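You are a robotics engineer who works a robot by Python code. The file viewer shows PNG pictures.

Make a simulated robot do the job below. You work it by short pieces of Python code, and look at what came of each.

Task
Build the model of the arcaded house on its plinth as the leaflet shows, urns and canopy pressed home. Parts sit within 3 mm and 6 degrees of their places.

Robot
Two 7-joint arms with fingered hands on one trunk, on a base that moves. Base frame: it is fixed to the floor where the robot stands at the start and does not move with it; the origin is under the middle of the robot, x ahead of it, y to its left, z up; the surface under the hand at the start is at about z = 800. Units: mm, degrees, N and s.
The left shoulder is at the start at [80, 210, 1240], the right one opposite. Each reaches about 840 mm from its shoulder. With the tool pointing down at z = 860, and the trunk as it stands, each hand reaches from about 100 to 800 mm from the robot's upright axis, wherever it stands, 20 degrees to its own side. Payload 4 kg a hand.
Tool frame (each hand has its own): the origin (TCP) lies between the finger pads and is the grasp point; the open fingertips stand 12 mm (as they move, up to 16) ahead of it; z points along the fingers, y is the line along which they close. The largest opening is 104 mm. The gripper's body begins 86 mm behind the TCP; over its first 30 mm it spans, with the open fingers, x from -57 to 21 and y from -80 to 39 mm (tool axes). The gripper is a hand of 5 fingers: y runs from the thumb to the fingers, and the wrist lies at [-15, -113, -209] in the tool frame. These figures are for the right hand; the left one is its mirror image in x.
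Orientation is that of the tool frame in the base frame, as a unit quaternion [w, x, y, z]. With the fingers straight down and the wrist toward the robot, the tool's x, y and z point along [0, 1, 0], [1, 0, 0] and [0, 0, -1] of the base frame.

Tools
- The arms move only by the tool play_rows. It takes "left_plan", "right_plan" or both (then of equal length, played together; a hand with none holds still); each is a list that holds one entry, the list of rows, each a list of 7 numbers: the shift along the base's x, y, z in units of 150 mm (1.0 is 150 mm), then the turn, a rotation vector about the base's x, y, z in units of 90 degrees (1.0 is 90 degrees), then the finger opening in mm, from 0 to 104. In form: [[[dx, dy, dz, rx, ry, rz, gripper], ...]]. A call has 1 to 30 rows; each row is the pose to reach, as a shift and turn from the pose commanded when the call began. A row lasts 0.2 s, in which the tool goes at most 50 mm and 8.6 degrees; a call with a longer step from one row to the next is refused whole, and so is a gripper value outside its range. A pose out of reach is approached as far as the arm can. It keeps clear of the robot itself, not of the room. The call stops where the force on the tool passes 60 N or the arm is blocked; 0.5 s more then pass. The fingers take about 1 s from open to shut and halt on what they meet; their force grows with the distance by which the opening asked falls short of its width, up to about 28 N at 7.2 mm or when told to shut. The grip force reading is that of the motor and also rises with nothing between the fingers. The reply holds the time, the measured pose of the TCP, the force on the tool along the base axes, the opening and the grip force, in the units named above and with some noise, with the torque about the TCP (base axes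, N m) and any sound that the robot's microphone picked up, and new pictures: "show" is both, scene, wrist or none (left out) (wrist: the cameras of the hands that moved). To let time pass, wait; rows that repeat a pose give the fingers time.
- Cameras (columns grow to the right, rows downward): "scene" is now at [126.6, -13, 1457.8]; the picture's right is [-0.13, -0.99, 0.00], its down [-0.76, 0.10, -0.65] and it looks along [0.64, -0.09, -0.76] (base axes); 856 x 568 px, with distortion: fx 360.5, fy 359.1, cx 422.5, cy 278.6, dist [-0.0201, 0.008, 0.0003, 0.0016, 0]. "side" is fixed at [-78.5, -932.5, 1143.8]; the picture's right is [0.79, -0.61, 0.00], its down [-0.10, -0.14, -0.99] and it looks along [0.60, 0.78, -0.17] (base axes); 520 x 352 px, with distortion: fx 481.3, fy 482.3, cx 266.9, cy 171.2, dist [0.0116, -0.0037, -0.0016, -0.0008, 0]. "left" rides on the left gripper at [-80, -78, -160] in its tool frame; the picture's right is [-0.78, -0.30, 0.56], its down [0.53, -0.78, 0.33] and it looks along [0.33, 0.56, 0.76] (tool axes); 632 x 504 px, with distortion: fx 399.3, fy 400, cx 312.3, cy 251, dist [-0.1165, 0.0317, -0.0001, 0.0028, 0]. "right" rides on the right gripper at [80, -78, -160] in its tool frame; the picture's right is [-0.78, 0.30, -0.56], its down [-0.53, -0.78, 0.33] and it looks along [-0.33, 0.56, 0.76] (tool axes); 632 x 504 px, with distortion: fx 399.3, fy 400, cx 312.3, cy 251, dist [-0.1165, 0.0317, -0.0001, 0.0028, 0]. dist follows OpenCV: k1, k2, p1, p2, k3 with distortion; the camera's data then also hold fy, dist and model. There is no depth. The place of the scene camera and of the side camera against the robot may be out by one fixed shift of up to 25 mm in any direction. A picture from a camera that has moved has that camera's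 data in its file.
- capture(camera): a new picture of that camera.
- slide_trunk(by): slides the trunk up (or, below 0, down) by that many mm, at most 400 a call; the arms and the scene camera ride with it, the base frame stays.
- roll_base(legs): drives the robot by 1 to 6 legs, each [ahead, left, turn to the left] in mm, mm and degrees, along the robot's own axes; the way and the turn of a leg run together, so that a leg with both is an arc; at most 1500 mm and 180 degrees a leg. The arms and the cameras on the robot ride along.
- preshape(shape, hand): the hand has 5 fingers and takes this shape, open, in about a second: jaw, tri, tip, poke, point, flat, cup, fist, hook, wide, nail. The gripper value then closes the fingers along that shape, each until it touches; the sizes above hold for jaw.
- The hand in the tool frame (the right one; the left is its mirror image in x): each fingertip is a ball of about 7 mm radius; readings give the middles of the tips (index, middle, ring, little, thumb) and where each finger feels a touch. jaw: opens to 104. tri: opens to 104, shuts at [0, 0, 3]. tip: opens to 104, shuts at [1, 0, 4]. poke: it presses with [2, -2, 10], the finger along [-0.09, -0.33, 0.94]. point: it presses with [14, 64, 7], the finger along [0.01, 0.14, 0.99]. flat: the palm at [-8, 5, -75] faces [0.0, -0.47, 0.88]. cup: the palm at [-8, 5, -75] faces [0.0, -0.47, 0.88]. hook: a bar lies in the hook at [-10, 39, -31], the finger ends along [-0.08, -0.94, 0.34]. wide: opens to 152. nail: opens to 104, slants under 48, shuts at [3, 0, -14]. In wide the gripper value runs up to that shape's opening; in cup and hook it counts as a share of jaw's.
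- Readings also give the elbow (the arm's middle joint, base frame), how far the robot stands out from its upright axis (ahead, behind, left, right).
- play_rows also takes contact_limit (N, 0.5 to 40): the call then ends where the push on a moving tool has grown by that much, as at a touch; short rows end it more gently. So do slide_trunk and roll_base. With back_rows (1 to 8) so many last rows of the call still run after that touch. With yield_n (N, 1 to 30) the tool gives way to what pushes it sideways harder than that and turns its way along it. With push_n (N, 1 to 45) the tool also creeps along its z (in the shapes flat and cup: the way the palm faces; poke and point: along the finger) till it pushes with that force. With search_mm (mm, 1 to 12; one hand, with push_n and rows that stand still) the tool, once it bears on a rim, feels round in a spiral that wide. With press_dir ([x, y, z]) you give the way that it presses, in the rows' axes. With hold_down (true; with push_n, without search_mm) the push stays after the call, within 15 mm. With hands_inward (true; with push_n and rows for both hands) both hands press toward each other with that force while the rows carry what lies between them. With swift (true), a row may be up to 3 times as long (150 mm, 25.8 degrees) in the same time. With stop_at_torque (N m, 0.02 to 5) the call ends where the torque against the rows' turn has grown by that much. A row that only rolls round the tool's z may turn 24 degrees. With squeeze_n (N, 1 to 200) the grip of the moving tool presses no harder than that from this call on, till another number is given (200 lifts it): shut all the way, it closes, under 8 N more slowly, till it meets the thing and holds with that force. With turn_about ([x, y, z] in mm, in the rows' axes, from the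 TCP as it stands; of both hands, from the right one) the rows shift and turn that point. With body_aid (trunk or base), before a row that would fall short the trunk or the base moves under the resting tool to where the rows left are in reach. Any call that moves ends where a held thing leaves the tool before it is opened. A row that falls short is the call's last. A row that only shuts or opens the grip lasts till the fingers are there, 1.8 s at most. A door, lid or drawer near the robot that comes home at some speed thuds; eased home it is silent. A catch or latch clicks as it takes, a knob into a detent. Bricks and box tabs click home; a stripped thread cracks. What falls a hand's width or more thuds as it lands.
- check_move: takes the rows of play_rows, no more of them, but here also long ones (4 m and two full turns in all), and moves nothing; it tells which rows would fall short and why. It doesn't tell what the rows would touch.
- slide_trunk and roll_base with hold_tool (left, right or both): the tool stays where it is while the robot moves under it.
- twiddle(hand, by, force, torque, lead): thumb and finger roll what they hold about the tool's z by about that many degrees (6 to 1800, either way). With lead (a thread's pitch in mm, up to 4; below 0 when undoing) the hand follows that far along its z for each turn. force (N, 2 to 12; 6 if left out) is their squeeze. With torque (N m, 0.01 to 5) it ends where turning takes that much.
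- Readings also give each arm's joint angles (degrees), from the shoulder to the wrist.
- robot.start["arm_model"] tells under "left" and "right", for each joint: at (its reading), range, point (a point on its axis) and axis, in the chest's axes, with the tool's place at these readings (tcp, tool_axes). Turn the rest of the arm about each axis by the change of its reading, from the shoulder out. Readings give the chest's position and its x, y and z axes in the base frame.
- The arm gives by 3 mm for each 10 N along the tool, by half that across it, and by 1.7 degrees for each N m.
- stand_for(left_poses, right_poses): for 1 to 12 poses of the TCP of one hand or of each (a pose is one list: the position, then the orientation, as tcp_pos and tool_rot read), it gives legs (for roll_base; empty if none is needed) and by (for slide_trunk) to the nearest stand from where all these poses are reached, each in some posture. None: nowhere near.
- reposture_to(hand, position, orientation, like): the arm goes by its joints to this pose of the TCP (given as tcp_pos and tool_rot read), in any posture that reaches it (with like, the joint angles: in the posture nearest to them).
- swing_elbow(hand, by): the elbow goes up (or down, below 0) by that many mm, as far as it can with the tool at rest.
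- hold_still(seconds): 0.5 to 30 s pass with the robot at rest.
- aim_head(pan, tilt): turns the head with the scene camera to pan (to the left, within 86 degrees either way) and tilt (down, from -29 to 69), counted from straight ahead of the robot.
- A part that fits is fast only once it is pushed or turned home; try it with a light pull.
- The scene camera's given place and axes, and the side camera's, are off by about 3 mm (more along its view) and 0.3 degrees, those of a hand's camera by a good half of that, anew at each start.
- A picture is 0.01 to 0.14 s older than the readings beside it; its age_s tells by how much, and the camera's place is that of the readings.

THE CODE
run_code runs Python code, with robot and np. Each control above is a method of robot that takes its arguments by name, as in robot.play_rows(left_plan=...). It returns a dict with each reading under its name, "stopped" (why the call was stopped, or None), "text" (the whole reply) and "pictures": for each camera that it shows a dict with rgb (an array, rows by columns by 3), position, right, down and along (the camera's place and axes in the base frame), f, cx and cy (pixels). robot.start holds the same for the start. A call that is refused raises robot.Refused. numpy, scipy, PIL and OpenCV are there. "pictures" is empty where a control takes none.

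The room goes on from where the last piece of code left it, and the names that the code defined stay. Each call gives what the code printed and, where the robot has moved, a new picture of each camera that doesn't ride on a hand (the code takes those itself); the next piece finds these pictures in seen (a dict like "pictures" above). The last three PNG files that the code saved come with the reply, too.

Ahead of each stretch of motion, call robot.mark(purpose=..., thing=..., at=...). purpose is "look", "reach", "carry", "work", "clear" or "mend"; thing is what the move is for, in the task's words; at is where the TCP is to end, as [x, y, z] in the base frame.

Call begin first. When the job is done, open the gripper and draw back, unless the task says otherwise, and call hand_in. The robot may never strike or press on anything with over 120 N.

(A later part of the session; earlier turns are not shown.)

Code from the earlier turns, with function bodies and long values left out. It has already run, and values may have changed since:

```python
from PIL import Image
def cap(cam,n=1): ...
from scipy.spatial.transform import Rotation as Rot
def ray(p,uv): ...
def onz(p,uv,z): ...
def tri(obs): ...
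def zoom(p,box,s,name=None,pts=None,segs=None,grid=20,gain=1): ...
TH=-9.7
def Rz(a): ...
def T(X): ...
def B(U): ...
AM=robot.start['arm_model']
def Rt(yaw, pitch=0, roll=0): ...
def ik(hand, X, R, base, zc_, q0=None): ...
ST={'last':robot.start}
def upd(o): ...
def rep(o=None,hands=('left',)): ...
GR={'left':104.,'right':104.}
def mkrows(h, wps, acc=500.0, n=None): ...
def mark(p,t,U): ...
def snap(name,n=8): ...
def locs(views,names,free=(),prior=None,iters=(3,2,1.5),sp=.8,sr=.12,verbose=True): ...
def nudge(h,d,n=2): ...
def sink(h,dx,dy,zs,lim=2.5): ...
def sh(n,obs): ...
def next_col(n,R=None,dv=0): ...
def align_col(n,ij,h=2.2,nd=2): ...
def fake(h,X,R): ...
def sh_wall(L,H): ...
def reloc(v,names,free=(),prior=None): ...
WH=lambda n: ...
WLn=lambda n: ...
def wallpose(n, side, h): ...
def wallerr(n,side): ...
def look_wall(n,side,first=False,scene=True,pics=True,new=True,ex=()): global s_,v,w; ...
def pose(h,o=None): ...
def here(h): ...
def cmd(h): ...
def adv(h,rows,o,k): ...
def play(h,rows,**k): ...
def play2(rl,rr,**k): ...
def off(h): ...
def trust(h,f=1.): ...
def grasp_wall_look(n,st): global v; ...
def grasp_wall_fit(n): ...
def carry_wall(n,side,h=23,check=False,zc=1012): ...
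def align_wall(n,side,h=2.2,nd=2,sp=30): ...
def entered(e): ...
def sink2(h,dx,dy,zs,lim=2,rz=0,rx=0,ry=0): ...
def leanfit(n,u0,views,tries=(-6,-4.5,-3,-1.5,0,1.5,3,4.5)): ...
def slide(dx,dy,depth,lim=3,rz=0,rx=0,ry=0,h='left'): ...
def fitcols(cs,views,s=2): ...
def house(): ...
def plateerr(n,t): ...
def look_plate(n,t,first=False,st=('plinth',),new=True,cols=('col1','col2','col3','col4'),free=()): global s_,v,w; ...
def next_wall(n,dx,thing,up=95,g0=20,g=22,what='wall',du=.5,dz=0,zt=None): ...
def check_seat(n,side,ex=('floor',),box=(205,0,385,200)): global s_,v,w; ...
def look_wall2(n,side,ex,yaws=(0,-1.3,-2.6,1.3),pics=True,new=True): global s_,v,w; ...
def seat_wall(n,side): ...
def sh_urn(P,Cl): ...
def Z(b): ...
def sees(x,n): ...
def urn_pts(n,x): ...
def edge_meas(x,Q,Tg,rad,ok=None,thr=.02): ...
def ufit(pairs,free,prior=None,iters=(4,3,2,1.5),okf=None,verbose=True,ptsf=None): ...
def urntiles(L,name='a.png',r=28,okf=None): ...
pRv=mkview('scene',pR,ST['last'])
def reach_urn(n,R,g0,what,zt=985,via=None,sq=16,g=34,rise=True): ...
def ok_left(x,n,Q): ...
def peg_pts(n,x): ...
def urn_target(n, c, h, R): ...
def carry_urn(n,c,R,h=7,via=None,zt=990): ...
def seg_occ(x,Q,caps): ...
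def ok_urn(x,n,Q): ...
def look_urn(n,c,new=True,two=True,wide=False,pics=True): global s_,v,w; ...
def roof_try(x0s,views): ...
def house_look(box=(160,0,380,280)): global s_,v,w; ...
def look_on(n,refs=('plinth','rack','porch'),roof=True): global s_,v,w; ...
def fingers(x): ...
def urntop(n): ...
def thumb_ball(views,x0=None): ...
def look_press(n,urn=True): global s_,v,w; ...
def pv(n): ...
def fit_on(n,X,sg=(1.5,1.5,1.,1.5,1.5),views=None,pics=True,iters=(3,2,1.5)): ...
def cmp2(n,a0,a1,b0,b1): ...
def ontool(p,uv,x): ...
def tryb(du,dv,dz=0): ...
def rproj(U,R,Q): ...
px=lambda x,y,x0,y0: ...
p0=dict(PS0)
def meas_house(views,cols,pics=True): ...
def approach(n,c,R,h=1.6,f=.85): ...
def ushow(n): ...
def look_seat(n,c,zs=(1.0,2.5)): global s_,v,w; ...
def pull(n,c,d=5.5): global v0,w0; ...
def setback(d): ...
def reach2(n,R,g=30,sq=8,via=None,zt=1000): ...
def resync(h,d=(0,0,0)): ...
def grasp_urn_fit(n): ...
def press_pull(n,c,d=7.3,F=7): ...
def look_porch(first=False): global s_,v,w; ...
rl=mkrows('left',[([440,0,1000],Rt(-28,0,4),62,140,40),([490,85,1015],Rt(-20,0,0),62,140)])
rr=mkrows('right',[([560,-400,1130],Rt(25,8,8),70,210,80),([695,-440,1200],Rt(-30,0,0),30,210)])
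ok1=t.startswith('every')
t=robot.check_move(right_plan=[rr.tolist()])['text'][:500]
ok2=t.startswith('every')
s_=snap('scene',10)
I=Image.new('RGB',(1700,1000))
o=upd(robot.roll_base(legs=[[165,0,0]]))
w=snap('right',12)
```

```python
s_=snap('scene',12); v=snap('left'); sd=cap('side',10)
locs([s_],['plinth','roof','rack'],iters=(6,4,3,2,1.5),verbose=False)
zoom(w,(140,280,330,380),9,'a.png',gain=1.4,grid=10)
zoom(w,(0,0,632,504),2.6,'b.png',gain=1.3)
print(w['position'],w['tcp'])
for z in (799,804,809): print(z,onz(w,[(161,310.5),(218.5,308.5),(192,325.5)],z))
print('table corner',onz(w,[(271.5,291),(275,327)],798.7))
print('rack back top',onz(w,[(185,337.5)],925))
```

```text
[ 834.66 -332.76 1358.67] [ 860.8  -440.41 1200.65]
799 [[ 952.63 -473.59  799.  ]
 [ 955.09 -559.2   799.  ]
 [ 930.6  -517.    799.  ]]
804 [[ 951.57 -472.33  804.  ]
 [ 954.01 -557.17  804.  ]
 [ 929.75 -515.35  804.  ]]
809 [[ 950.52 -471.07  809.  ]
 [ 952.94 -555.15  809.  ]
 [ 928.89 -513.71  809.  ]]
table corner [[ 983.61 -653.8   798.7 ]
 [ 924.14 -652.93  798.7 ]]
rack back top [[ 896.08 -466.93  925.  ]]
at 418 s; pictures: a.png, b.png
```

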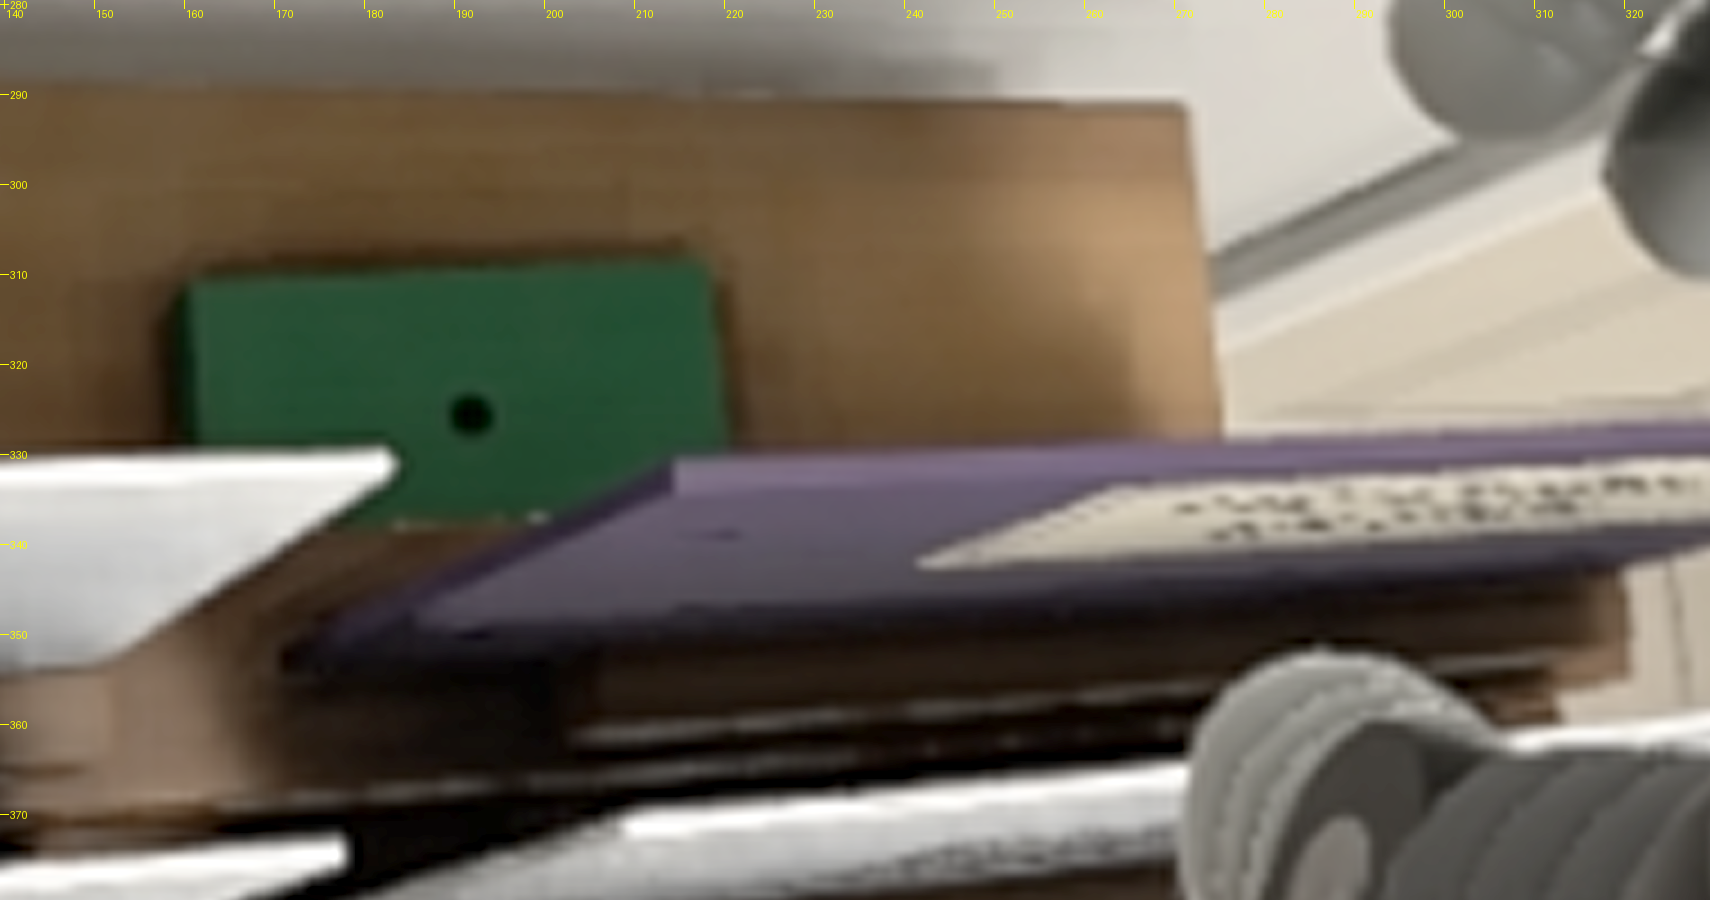

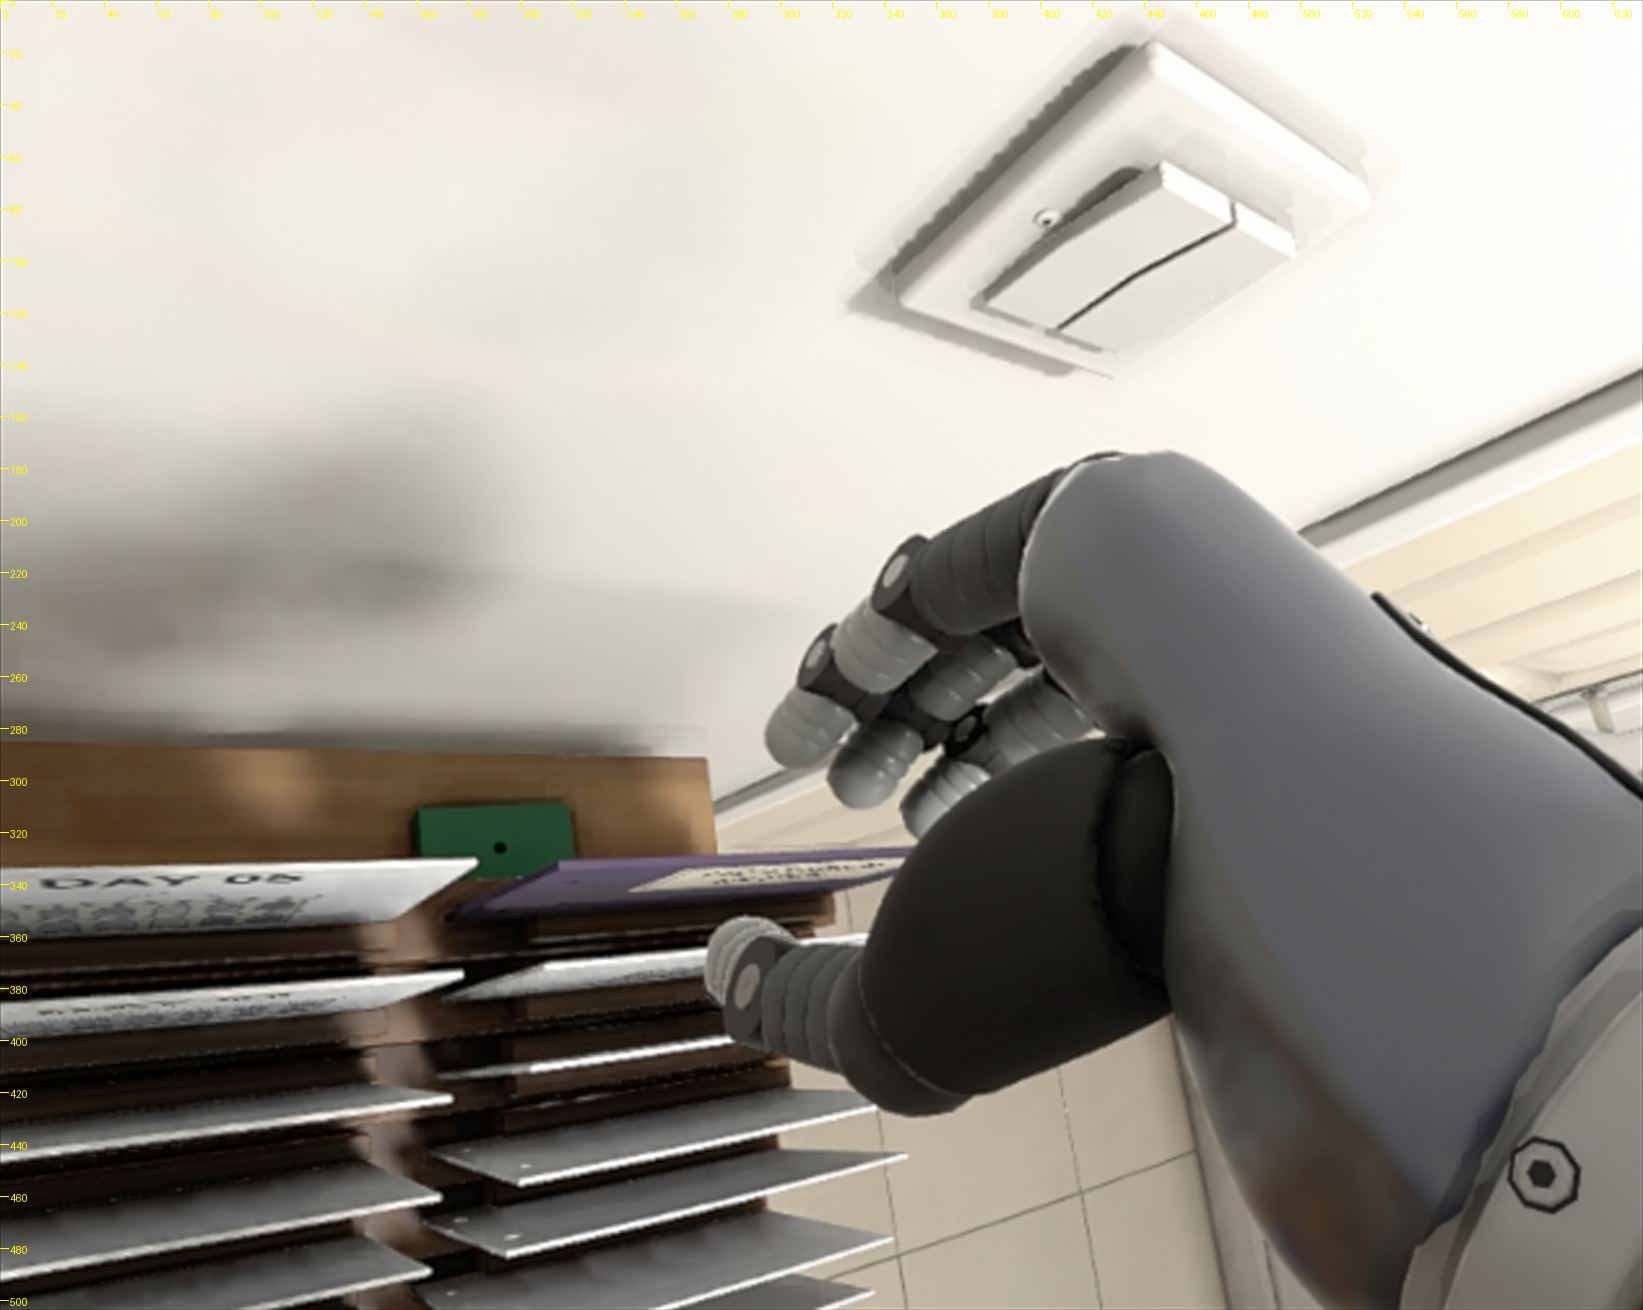

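```python
print('switch corner',tri([(w,(346,117)),(p0,(678.5,41.5)),(pRv,(262.5,222))]))
print('switch screw',tri([(w,(402,83.5)),(p0,(695.3,17.3)),(pRv,(262.7,202.5))]))
print('wall corner',tri([(w,(338,111)),(p0,(675.5,40))]))
I=Image.new('RGB',(1700,1300)); I.paste(zoom(s_,(600,130,780,400),4.5,gain=1.2),(0,0)); I.paste(zoom(w,(270,270,420,504),5.5,gain=1.3),(830,0)); I.save('a.png')
zoom(pRv,(320,0,540,400),3.2,'b.png',gain=1.1)
zoom(sd,(380,110,520,352),5,'c.png',gain=1.2)
```

```text
switch corner (array([ 979.11, -477.27, 1214.08]), [array([-2.1,  2.8]), array([-1.2,  2. ]), array([-0.5, -2.6])])
switch screw (array([ 973.95, -483.97, 1255.75]), [array([1.3, 3.4]), array([-1.6,  2.6]), array([-1.1, -2.3])])
wall corner (array([ 978.35, -469.03, 1220.14]), [array([1.5, 0.3]), array([-0.5,  0.2])])
at 418 s; pictures: a.png, b.png, c.png
```

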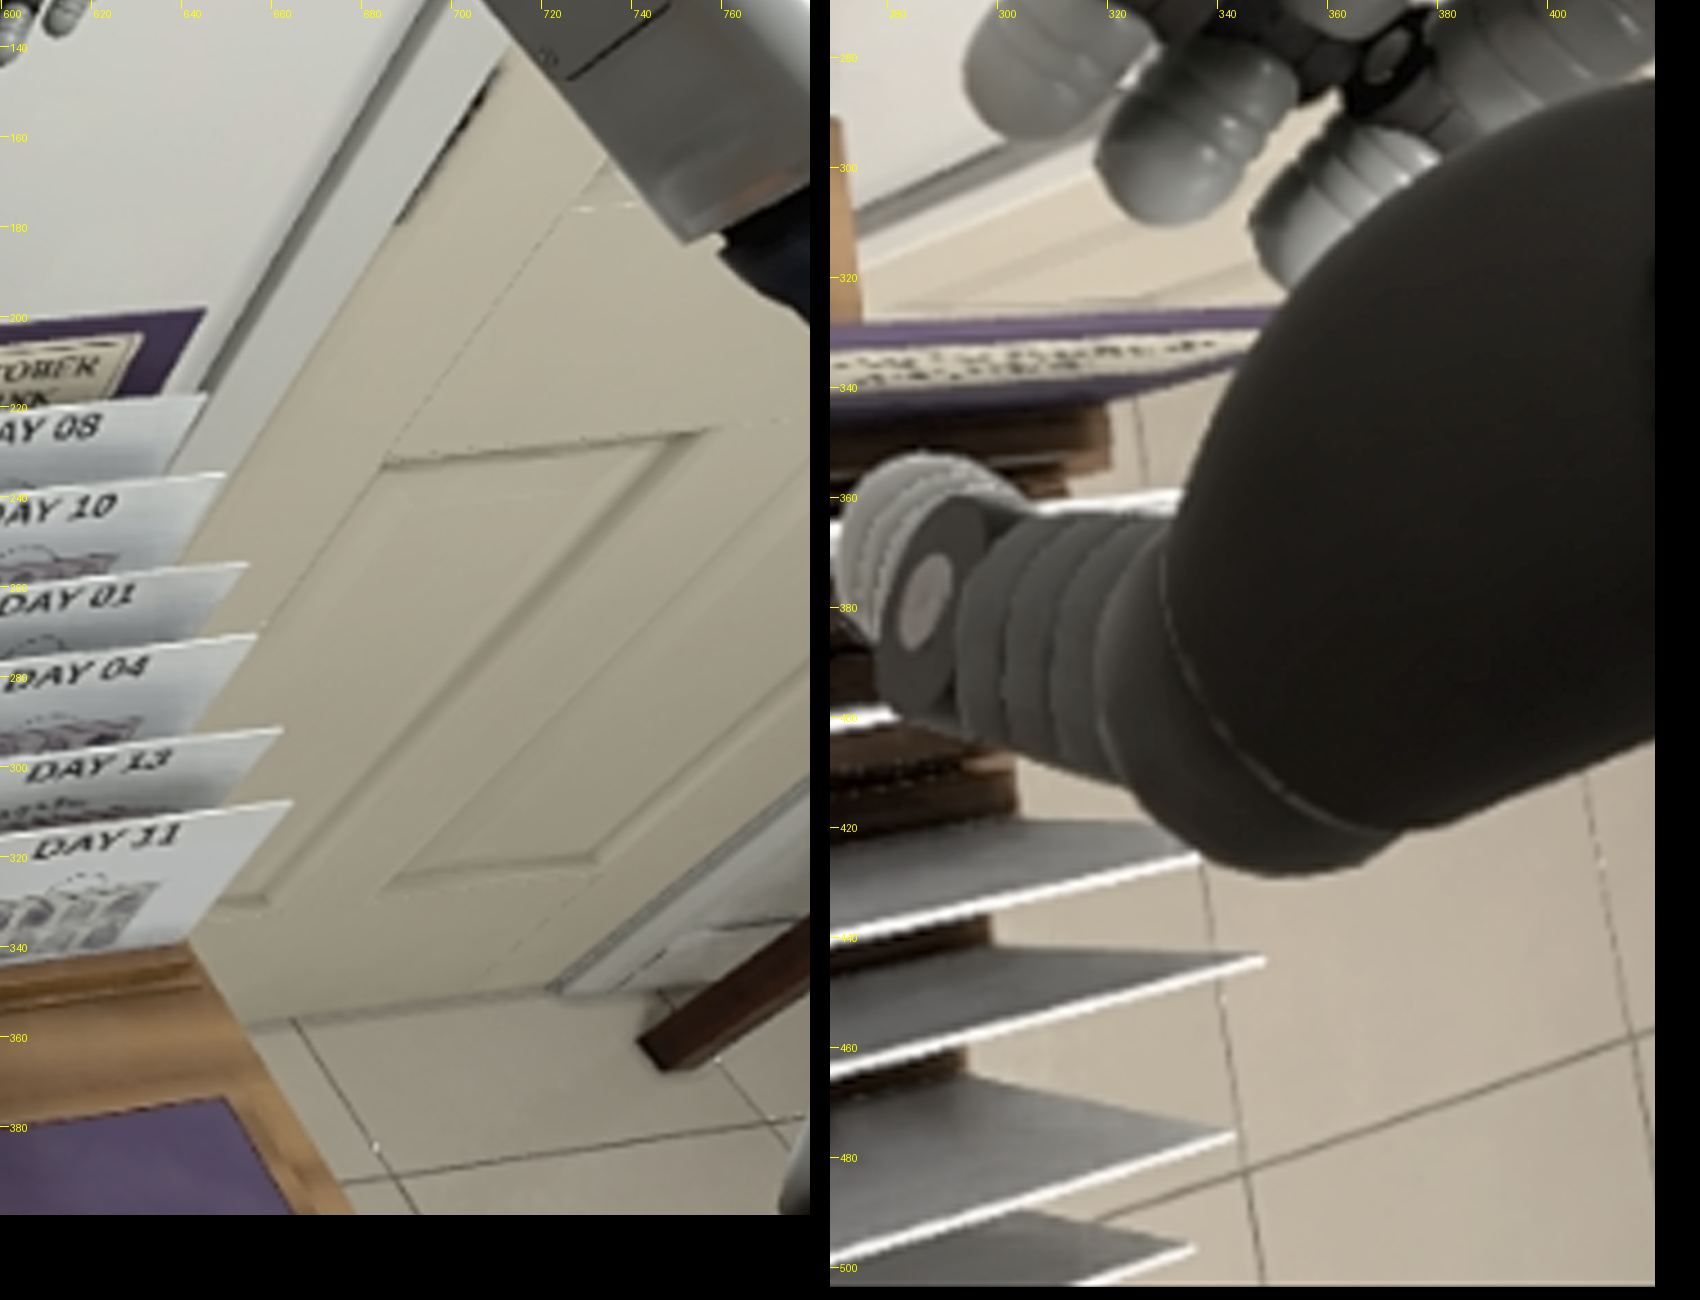

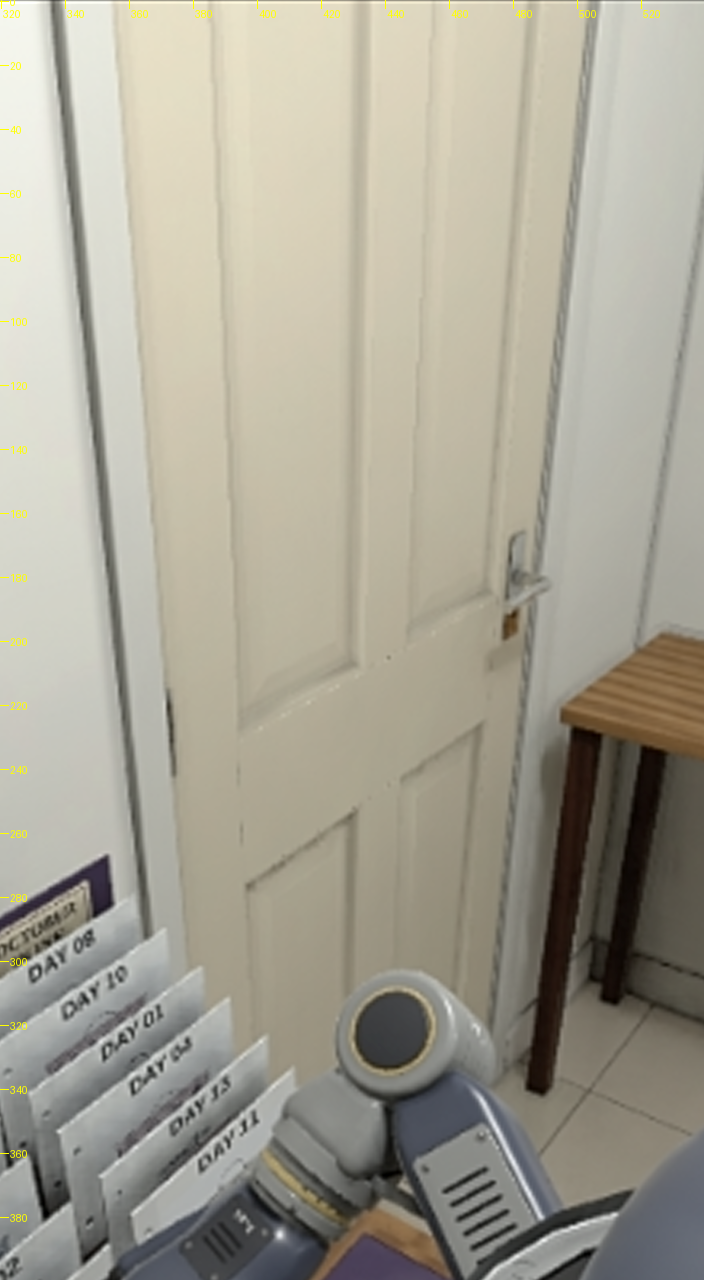

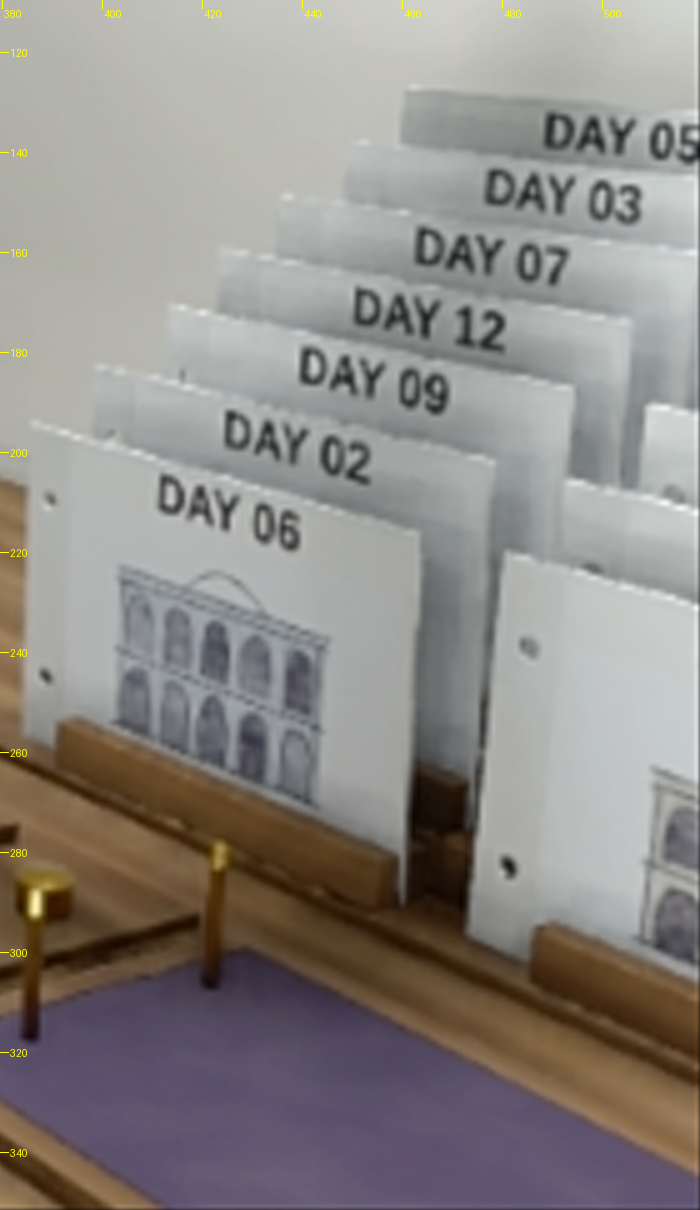

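```python
def onu(p,uv,u):
    d=ray(p,uv); t=(u-p['position'][0])/d[:,0]; return p['position']+d*t[:,None]
print('frame left edge on wall',onu(s_,[(645,212),(690,130)],990)[:,1:],onu(w,[(276,308),(300,297),(520,194)],990)[:,1:],onu(pRv,[(336,0),(360,270)],990)[:,1:])
print('hinge',tri([(s_,(688,179)),(pRv,(374,241))]),tri([(s_,(709,146)),(pRv,(372,215))]))
print('handle',onu(pRv,[(482,182)],980))
print('rack top step right end',onz(w,[(320,343.5),(320.5,355)],925))
def Rdrag(a=-13,phi=32,tw=0):
    a,phi=np.radians([a,phi]); h=np.array([np.sin(a),np.cos(a),0]); b=h*np.cos(phi)-np.array([0,0,np.sin(phi)]); n=np.array([np.cos(a),-np.sin(a),0.])
    n=Rot.from_rotvec(b*np.radians(tw)).apply(n)
    y=.882*b-.471*n; z=.471*b+.882*n; x=np.cross(y,z); R=np.c_[x,y,z]; U_,_,Vt=np.linalg.svd(R); return Rz(TH)@U_@Vt
tipL=np.array([50,80,-45.]); RD=Rdrag(); Rtab=Rz(-TH)@RD; print(Rtab)
o=ST['last']; cz=o['chest position'][2]; ql=np.array(o['left_joint angles'])
for bu,bv,hd,dz in ((480,-1090,0,0),(450,-1090,0,0),(480,-1050,0,0),(480,-1120,15,0),(450,-1090,0,-80)):
    bp=B([bu,bv,0]); bb=(bp[0],bp[1],TH+hd); out=[]; q=ql
    for nm,U,R in [('transit',np.array([bu+385,bv+265,1010])-Rtab@tipL,RD),('pre',np.array([929,-700,830])-Rtab@tipL,RD),('hole',np.array([929,-514,816])-Rtab@tipL,RD),('end',np.array([929,-642,816])-Rtab@tipL,RD),('grip',(928,-668,808),Rt(0,0,18))]:
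        q,e,m=ik('left',B(list(U)),R,bb,cz+dz,q); out.append('%s e%.0f m%.0f %s'%(nm,e,m,np.round(q)))
    print(bu,bv,hd,dz,'\n   '.join(out))
for nm,p_ in (('wrist',(15,-113,-209)),('cam',(-80,-78,-160)),('tcp',(0,0,0))): print(nm,np.array([929,-514,816])+Rtab@(np.array(p_)-tipL))
```

```text
frame left edge on wall [[-767.43  920.97]
 [-759.64 1137.52]] [[-753.16  636.46]
 [-752.29  733.19]
 [-746.86 1184.67]] [[-763.74 1606.64]
 [-751.71  946.63]]
hinge (array([ 903.75, -732.85, 1078.53]), [array([ 0.1, -0.2]), array([0. , 0.2])]) (array([ 918.49, -748.53, 1143.38]), [array([ 0.5, -0.9]), array([0.1, 0.7])])
handle [[  980.   -1515.62  1021.65]]
rack top step right end [[ 879.6  -645.49  925.  ]
 [ 864.74 -643.71  925.  ]]
[[ 0.12 -0.63  0.77]
 [-0.52  0.62  0.59]
 [-0.85 -0.47 -0.25]]
480 -1090 0 0 transit e0 m5 [ 101.  -45. -102.  101. -100.  -76.  167.]
   pre e61 m0 [107. -24. -85.  88. -76. -51. 172.]
   hole e3 m0 [-10.  35.  69.  59. -90. -31. 172.]
   end e23 m0 [-41.  36.  86.  73. -90. -40. 172.]
   grip e5 m0 [ -81.  -28.   86.   86. -164.   46.  172.]
450 -1090 0 0 transit e0 m5 [ 101.  -45. -102.  101. -100.  -76.  167.]
   pre e84 m0 [107. -24. -86.  88. -76. -50. 172.]
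   hole e12 m0 [ -5.  38.  63.  53. -90. -33. 172.]
   end e30 m0 [-34.  37.  78.  67. -90. -42. 172.]
   grip e7 m0 [  87.   28.  -84.   81. -164.   46.  172.]
480 -1050 0 0 transit e0 m5 [ 101.  -45. -102.  101. -100.  -76.  167.]
   pre e59 m0 [107. -31. -85.  88. -82. -53. 172.]
   hole e8 m0 [-21.  35.  75.  64. -90. -33. 172.]
   end e33 m0 [-49.  37.  89.  75. -90. -43. 172.]
   grip e22 m0 [ -79.  -26.   83.   89. -164.   47.  172.]
480 -1120 15 0 transit e0 m1 [  99.  -49. -110.   87. -103.  -77.  171.]
   pre e78 m0 [107. -35. -89.  81. -87. -43. 172.]
   hole e158 m0 [107.  -7. -89.  83. -61. -35. 172.]
   end e101 m0 [107. -26. -88.  82. -80. -39. 172.]
   grip e0 m0 [  61.   30.  -74.   74. -164.   45.  172.]
450 -1090 0 -80 transit e0 m9 [ -47.   34.   26.  105.  -85. -106.  153.]
   pre e4 m0 [-44.  39.  70.  77. -90. -58. 172.]
   hole e0 m14 [-12.  45.  71.  65. -87. -35. 158.]
   end e0 m1 [-33.  35.  64.  73. -84. -54. 171.]
   grip e0 m0 [  84.   29.  -76.   93. -164.   61.  171.]
wrist [ 919.67 -712.53  976.84]
cam [ 924.1  -612.88 1028.81]
tcp [1007.85 -511.57  884.56]
at 418 s; pictures: none, as the robot has not moved
```

```python
o=ST['last']; cpT=T(o['chest position']); hd0=o['robot x, y, heading'][2]-TH
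def equiv(U,R,stand):
    bu,bv,hd,dz=stand; Q=Rz(hd0-hd); X=np.r_[cpT[:2],0]+Q@(np.array(U,float)-[bu,bv,0])-[0,0,dz]; return X,Q@R
def chk(h,poses):
    X0,R0=cmd(h); rows=[np.r_[B(X-X0)/150,Rot.from_matrix(R@R0.T).as_rotvec()/(np.pi/2),GR[h]] for X,R in poses]
    return robot.check_move(**{h+'_plan':[np.array(rows).tolist()]})['text']
def slerp(Ra,Rb,f): return Rot.from_rotvec(f*Rot.from_matrix(Rb@Ra.T).as_rotvec()).as_matrix()@Ra
RG=Rt(0,0,18)
for st in ((440,-1100,0,-150),(440,-1100,15,-150),(440,-1100,0,-200),(480,-1120,0,-150),(400,-1080,10,-180)):
  for tw in (0,10):
    RD=Rdrag(-13,32,tw); Rtab=Rz(-TH)@RD
    ps=[(np.r_[cpT[:2],0]+[400,265,1010]-Rtab@tipL,RD)]+[equiv(U,R,st) for U,R in [(np.array([925,-740,835])-Rtab@tipL,RD),(np.array([929,-514,816])-Rtab@tipL,RD),(np.array([929,-642,816])-Rtab@tipL,RD),(np.array([900,-760,850])-Rtab@tipL,RD),((905,-740,850),RG),((928,-668,808),RG)]]
    bp=B([st[0],st[1],0]); q=np.array([-30,30,30,90,-80,-60,130.]); out=[]
    for U in ([925,-740,835],[929,-514,816]):
        q,e,m=ik('left',B(list(np.array(U)-Rtab@tipL)),RD,(bp[0],bp[1],TH+st[2]),cz+st[3],q); out.append(np.round(q))
    print(st,tw,np.round(Rtab@[0,-.471,.882],2),out,'\n    ',chk('left',ps).split('\nleft fingertips')[0][:600])
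```

```text
(440, -1100, 0, -150) 0 [0.97 0.22 0.  ] [array([-45.,  44.,  63.,  82., -90., -68., 165.]), array([-12.,  53.,  72.,  70., -84., -38., 144.])] 
     every row is in reach
(440, -1100, 0, -150) 10 [ 0.98  0.13 -0.15] [array([-41.,  42.,  56.,  81., -82., -72., 154.]), array([ -9.,  53.,  68.,  69., -77., -42., 132.])] 
     every row is in reach
(440, -1100, 15, -150) 0 [0.97 0.22 0.  ] [array([-48.,  48.,  49.,  66., -90., -72., 172.]), array([-18.,  53.,  53.,  55., -85., -47., 159.])] 
     every row is in reach
(440, -1100, 15, -150) 10 [ 0.98  0.13 -0.15] [array([-48.,  50.,  51.,  65., -88., -72., 161.]), array([-18.,  56.,  58.,  53., -85., -47., 146.])] 
     every row is in reach
(440, -1100, 0, -200) 0 [0.97 0.22 0.  ] [array([-43.,  47.,  58.,  86., -90., -71., 158.]), array([-12.,  57.,  69.,  74., -81., -42., 136.])] 
     every row is in reach
(440, -1100, 0, -200) 10 [ 0.98  0.13 -0.15] [array([-39.,  47.,  52.,  85., -83., -76., 147.]), array([-10.,  58.,  67.,  73., -77., -46., 124.])] 
     every row is in reach
(480, -1120, 0, -150) 0 [0.97 0.22 0.  ] [array([-49.,  37.,  65.,  92., -84., -68., 160.]), array([-12.,  52.,  77.,  77., -74., -34., 131.])] 
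     every row is in reach
(480, -1120, 0, -150) 10 [ 0.98  0.13 -0.15] [array([-44.,  36.,  59.,  92., -77., -73., 149.]), array([-10.,  51.,  72.,  76., -68., -40., 120.])] 
     every row is in reach
(400, -1080, 10, -180) 0 [0.97 0.22 0.  ] [array([-41.,  53.,  44.,  61., -90., -76., 172.]), array([-14.,  57.,  50.,  53., -86., -52., 160.])] 
     every row is in reach
(400, -1080, 10, -180) 10 [ 0.98  0.13 -0.15] [array([-42.,  57.,  51.,  60., -92., -73., 161.]), array([-14.,  60.,  56.,  51., -87., -51., 147.])] 
     every row is in reach
at 418 s; pictures: scene, side
```

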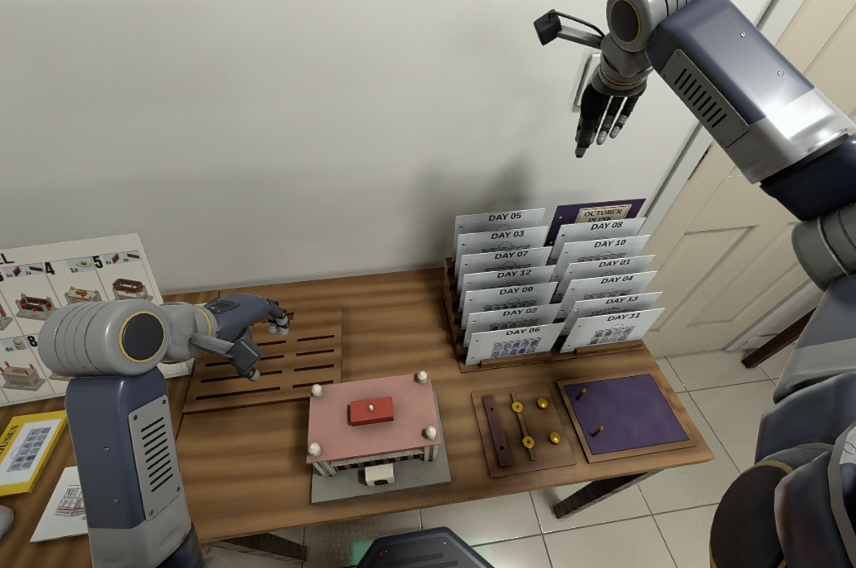

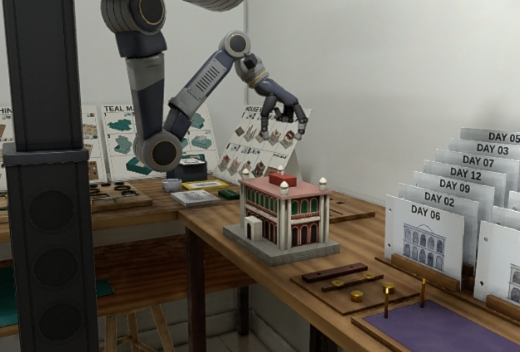

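```python
zoom(w,(315,90,445,160),12,'a.png',grid=10,gain=.4)
for u_ in (985,990,995,1000): print(u_,onu(w,[(410,144.3),(326,119.5)],u_))
print(tri([(w,(326,119.5)),(p0,(672,49.3))]),tri([(w,(410,144.3)),(p0,(711,49.5))]))
print(tri([(w,(326,119.5)),(pRv,(262.5,227.5))]),tri([(w,(410,144.3)),(pRv,(291,217.5))]))
```

```text
985 [[ 985.   -546.48 1205.89]
 [ 985.   -472.4  1203.76]]
990 [[ 990.   -553.59 1200.81]
 [ 990.   -477.05 1198.61]]
995 [[ 995.   -560.69 1195.73]
 [ 995.   -481.69 1193.46]]
1000 [[1000.   -567.8  1190.65]
 [1000.   -486.34 1188.31]]
(array([ 988.05, -476.21, 1200.67]), [array([1.3, 0.3]), array([-0.5,  0.1])]) (array([ 991.8 , -557.49, 1199.64]), [array([ 1.8, -0. ]), array([-0.8,  0.5])])
(array([1001.59, -486.93, 1186.33]), [array([-1.3, -0. ]), array([ 0.3, -0.3])]) (array([ 997.64, -561.79, 1188.98]), [array([-6.1,  1.9]), array([ 0.6, -2. ])])
at 418 s; pictures: a.png
```

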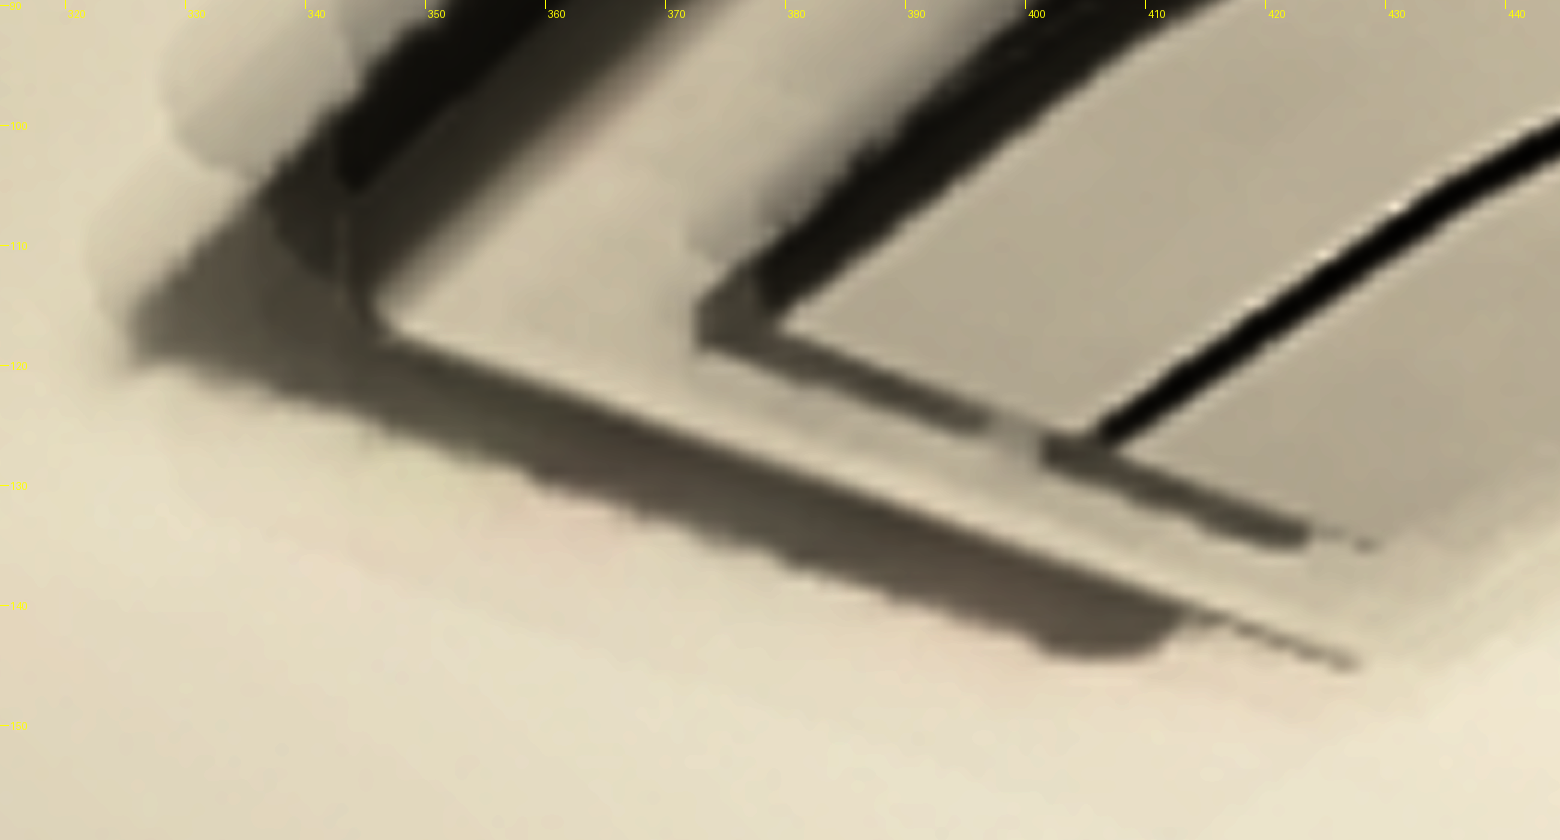

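```python
wtop=w
RD=Rdrag(-13,32,5); Rtab=Rz(-TH)@RD; mark('reach','canopy',np.array([929,-514,816])-Rtab@tipL)
o=upd(robot.preshape(shape='flat',hand='left')); GR['left']=104; print(o['left_fingertips'],o['left_shape'],o['left_finger_gap'])
tips=np.array(o['left_fingertips']); tipL=tips[3].copy()
Xtr=np.r_[cpT[:2],0]+[400,265,1012]-Rtab@tipL; print(Xtr)
rl=mkrows('left',[(Xtr,RD,104,215)])
rr=mkrows('right',[([730,-400,1135],Rt(25,8,8),70,210,80),([566,-330,1015],Rt(75,14,15),104,210)])
X0,R0=cmd('left'); pts=np.vstack([tips,[(15,-113,-209),(-80,-78,-160)]]); A=[]
for r in rl: Rr=Rz(-TH)@Rot.from_rotvec(r[3:6]*np.pi/2).as_matrix()@R0; A.append(X0+T(r[:3]*150)+pts@Rr.T)
A=np.array(A); print(A.min((0,1)),A.max((0,1)))
t=robot.check_move(left_plan=[rl.tolist()])['text'][:300]; print(len(rl),t); ok1=t.startswith('every')
t=robot.check_move(right_plan=[rr.tolist()])['text'][:300]; print(len(rr),t); ok2=t.startswith('every')
v=snap('left'); Image.fromarray(v['rgb']).save('a.png')
```

```text
[[-11.6, 95.3, -23.4], [10.0, 100.7, -13.6], [33.0, 93.2, -20.0], [55.5, 68.8, -29.1], [-45.4, 54.1, -46.1]] flat 96.0
[ 700.67  170.51 1079.49]
[ 466.27  -24.7  1012.  ] [ 757.54  245.69 1231.19]
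24 every row is in reach
left fingertips at the last pose, as now bent (base frame): [[651.0, 117.0, 1055.0], [655.0, 114.0, 1032.0], [652.0, 93.0, 1017.0], [656.0, 60.0, 1012.0], [655.0, 96.0, 1109.0]]
16 every row is in reach
right fingertips at the last pose, as now bent (base frame): [[504.0, -399.0, 1018.0], [520.0, -405.0, 1013.0], [535.0, -411.0, 1013.0], [552.0, -418.0, 1021.0], [492.0, -441.0, 1006.0]]
at 419 s; pictures: scene, side, a.png
```

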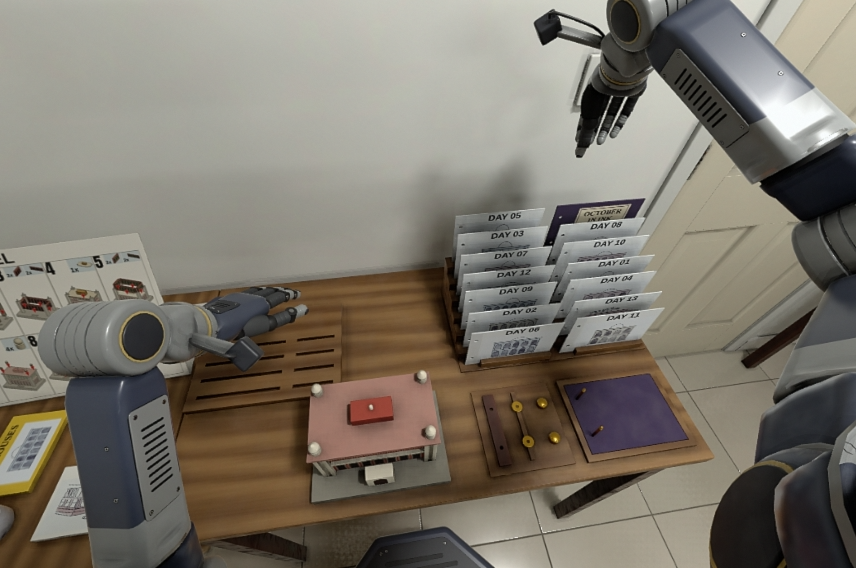

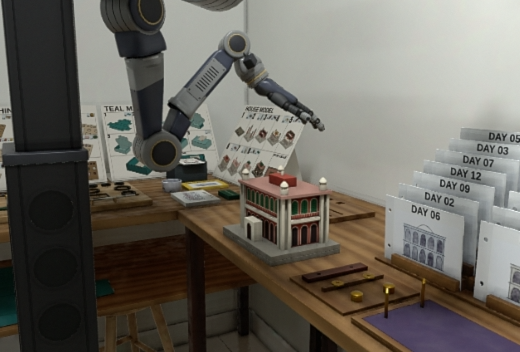

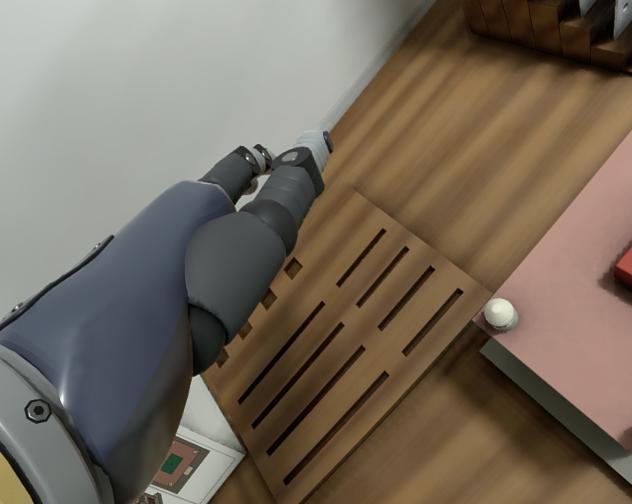

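```python
o=play2(rl,rr); print(o['left_joint angles'],T(o['left_elbow']),o['left_fingertips'],o['right_joint angles'],o['stands out'])
v=snap('left'); w=snap('right'); Image.fromarray(v['rgb']).save('a.png'); Image.fromarray(w['rgb']).save('b.png')
```

```text
left t 424.2 uvz [ 701.2  170.8 1080. ] ypr [134.4 -25.5 -69.4] F [ 0.   0.  -0.1] M [0.0, -0.01, -0.04] gap 0.0 gf 0.0 stop None
right t 424.2 uvz [ 563.9 -329.6 1015.5] ypr [74.9 14.3 15. ] F [ 0.5 -0.2 -0.1] M [0.01, 0.0, -0.01] gap 97.6 gf 0.0 stop None
    left joints allow a turn about the tool's z of: [100.0, -40.0] / right joints allow a turn about the tool's z of: [200.0, -130.0]
[103.1, -42.5, -107.1, 102.7, -95.4, -80.5, 159.2] [ 339.65  -81.84 1064.1 ] [[-12.2, 96.8, -24.2], [9.4, 105.5, -19.6], [32.1, 98.3, -24.1], [55.4, 75.6, -36.5], [-41.3, 56.7, -46.6]] [86.0, 44.0, -73.1, 100.4, 99.5, -101.7, -56.6] [442.0, 270.0, 330.0, 484.0]
at 427 s; pictures: scene, side, a.png, b.png
```

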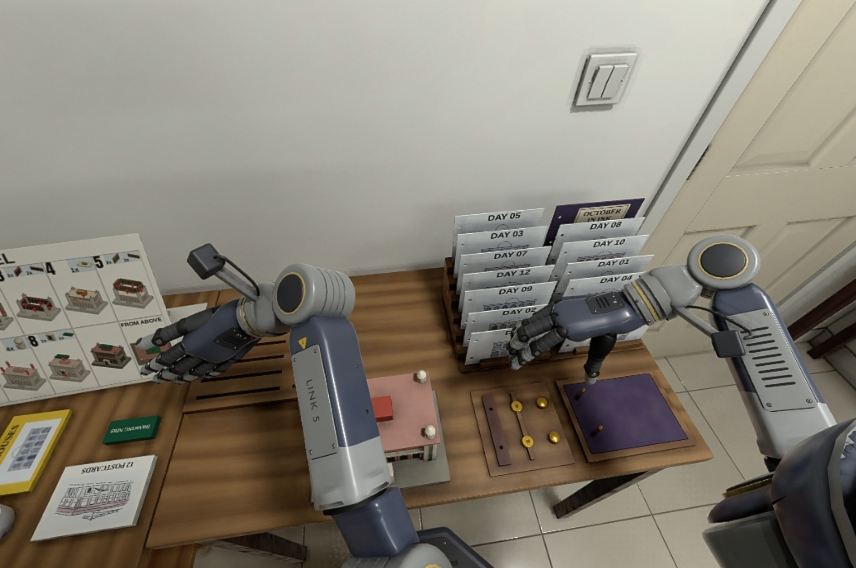

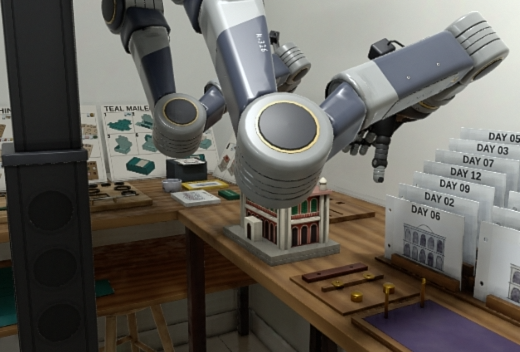

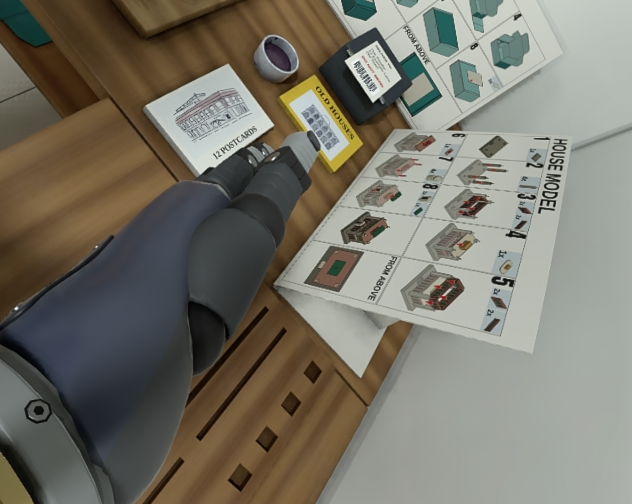

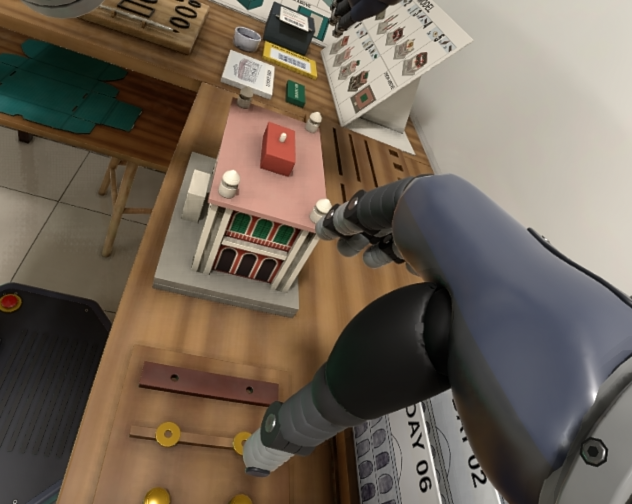

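```python
tips=np.array(ST['last']['left_fingertips']); tipL=tips[3].copy(); o=ST['last']; cpT=T(o['chest position']); hd0=o['robot x, y, heading'][2]-TH
for st in ((440,-1090,0,-150),(440,-1050,0,-150),(470,-1090,0,-150),(440,-1090,0,-100)):
    ps=[equiv(U,R,st) for U,R in [(np.array([925,-740,835])-Rtab@tipL,RD),(np.array([929,-600,826])-Rtab@tipL,RD),(np.array([929,-514,816])-Rtab@tipL,RD),(np.array([929,-642,816])-Rtab@tipL,RD),(np.array([900,-760,850])-Rtab@tipL,RD),((905,-740,850),RG),((928,-668,808),RG)]]
    print(st,chk('left',ps).split('\nleft fingertips')[0][:700])
print(AM['left']['point'],AM['left']['axis'],AM['left']['at'])
```

```text
(440, -1090, 0, -150) left hand would fall short: row 1, 2, 3, 4, 5, 6, 7 (row 1: joint 1 at its end (1 is at the shoulder); short by 96.0 mm and 0.0 degrees; another posture of the arm reaches the last pose; with body_aid the robot looks for a place from which the rows are in reach)
(440, -1050, 0, -150) left hand would fall short: row 1, 2, 3, 4, 5, 6, 7 (row 1: joint 1 at its end (1 is at the shoulder); short by 75.0 mm and 0.0 degrees; another posture of the arm reaches the last pose; with body_aid the robot looks for a place from which the rows are in reach)
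(470, -1090, 0, -150) left hand would fall short: row 1, 2, 3, 4, 5, 6 (row 1: joint 1 at its end (1 is at the shoulder); short by 74.0 mm and 0.0 degrees; another posture of the arm reaches the last pose; with body_aid the robot looks for a place from which the rows are in reach)
(440, -1090, 0, -100) left hand would fall short: row 1, 2, 3, 4, 5, 6 (row 1: joint 1 at its end (1 is at the shoulder); short by 109.0 mm and 0.0 degrees; another posture of the arm reaches the last pose; with body_aid the robot looks for a place from which the rows are in reach)
[[76.5, 210.5, 70.2], [76.7, 210.4, 0.2], [131.6, 195.7, -69.5], [244.0, 161.0, -244.6], [270.1, 172.4, -150.8], [363.0, 190.7, 29.9], [405.4, 190.6, -25.8]] [[-0.0026, 0.0003, 1.0], [-0.2589, -0.9659, -0.0004], [-0.6103, 0.1633, 0.7752], [-0.0828, -0.9863, 0.1426], [-0.4557, -0.0898, -0.8856], [0.0787, -0.9951, 0.0603], [-0.605, 0.0004, 0.7962]] [-15.01, 39.03, 13.08, 115.02, -10.41, -115.43, -5.68]
at 430 s; pictures: scene, side
```

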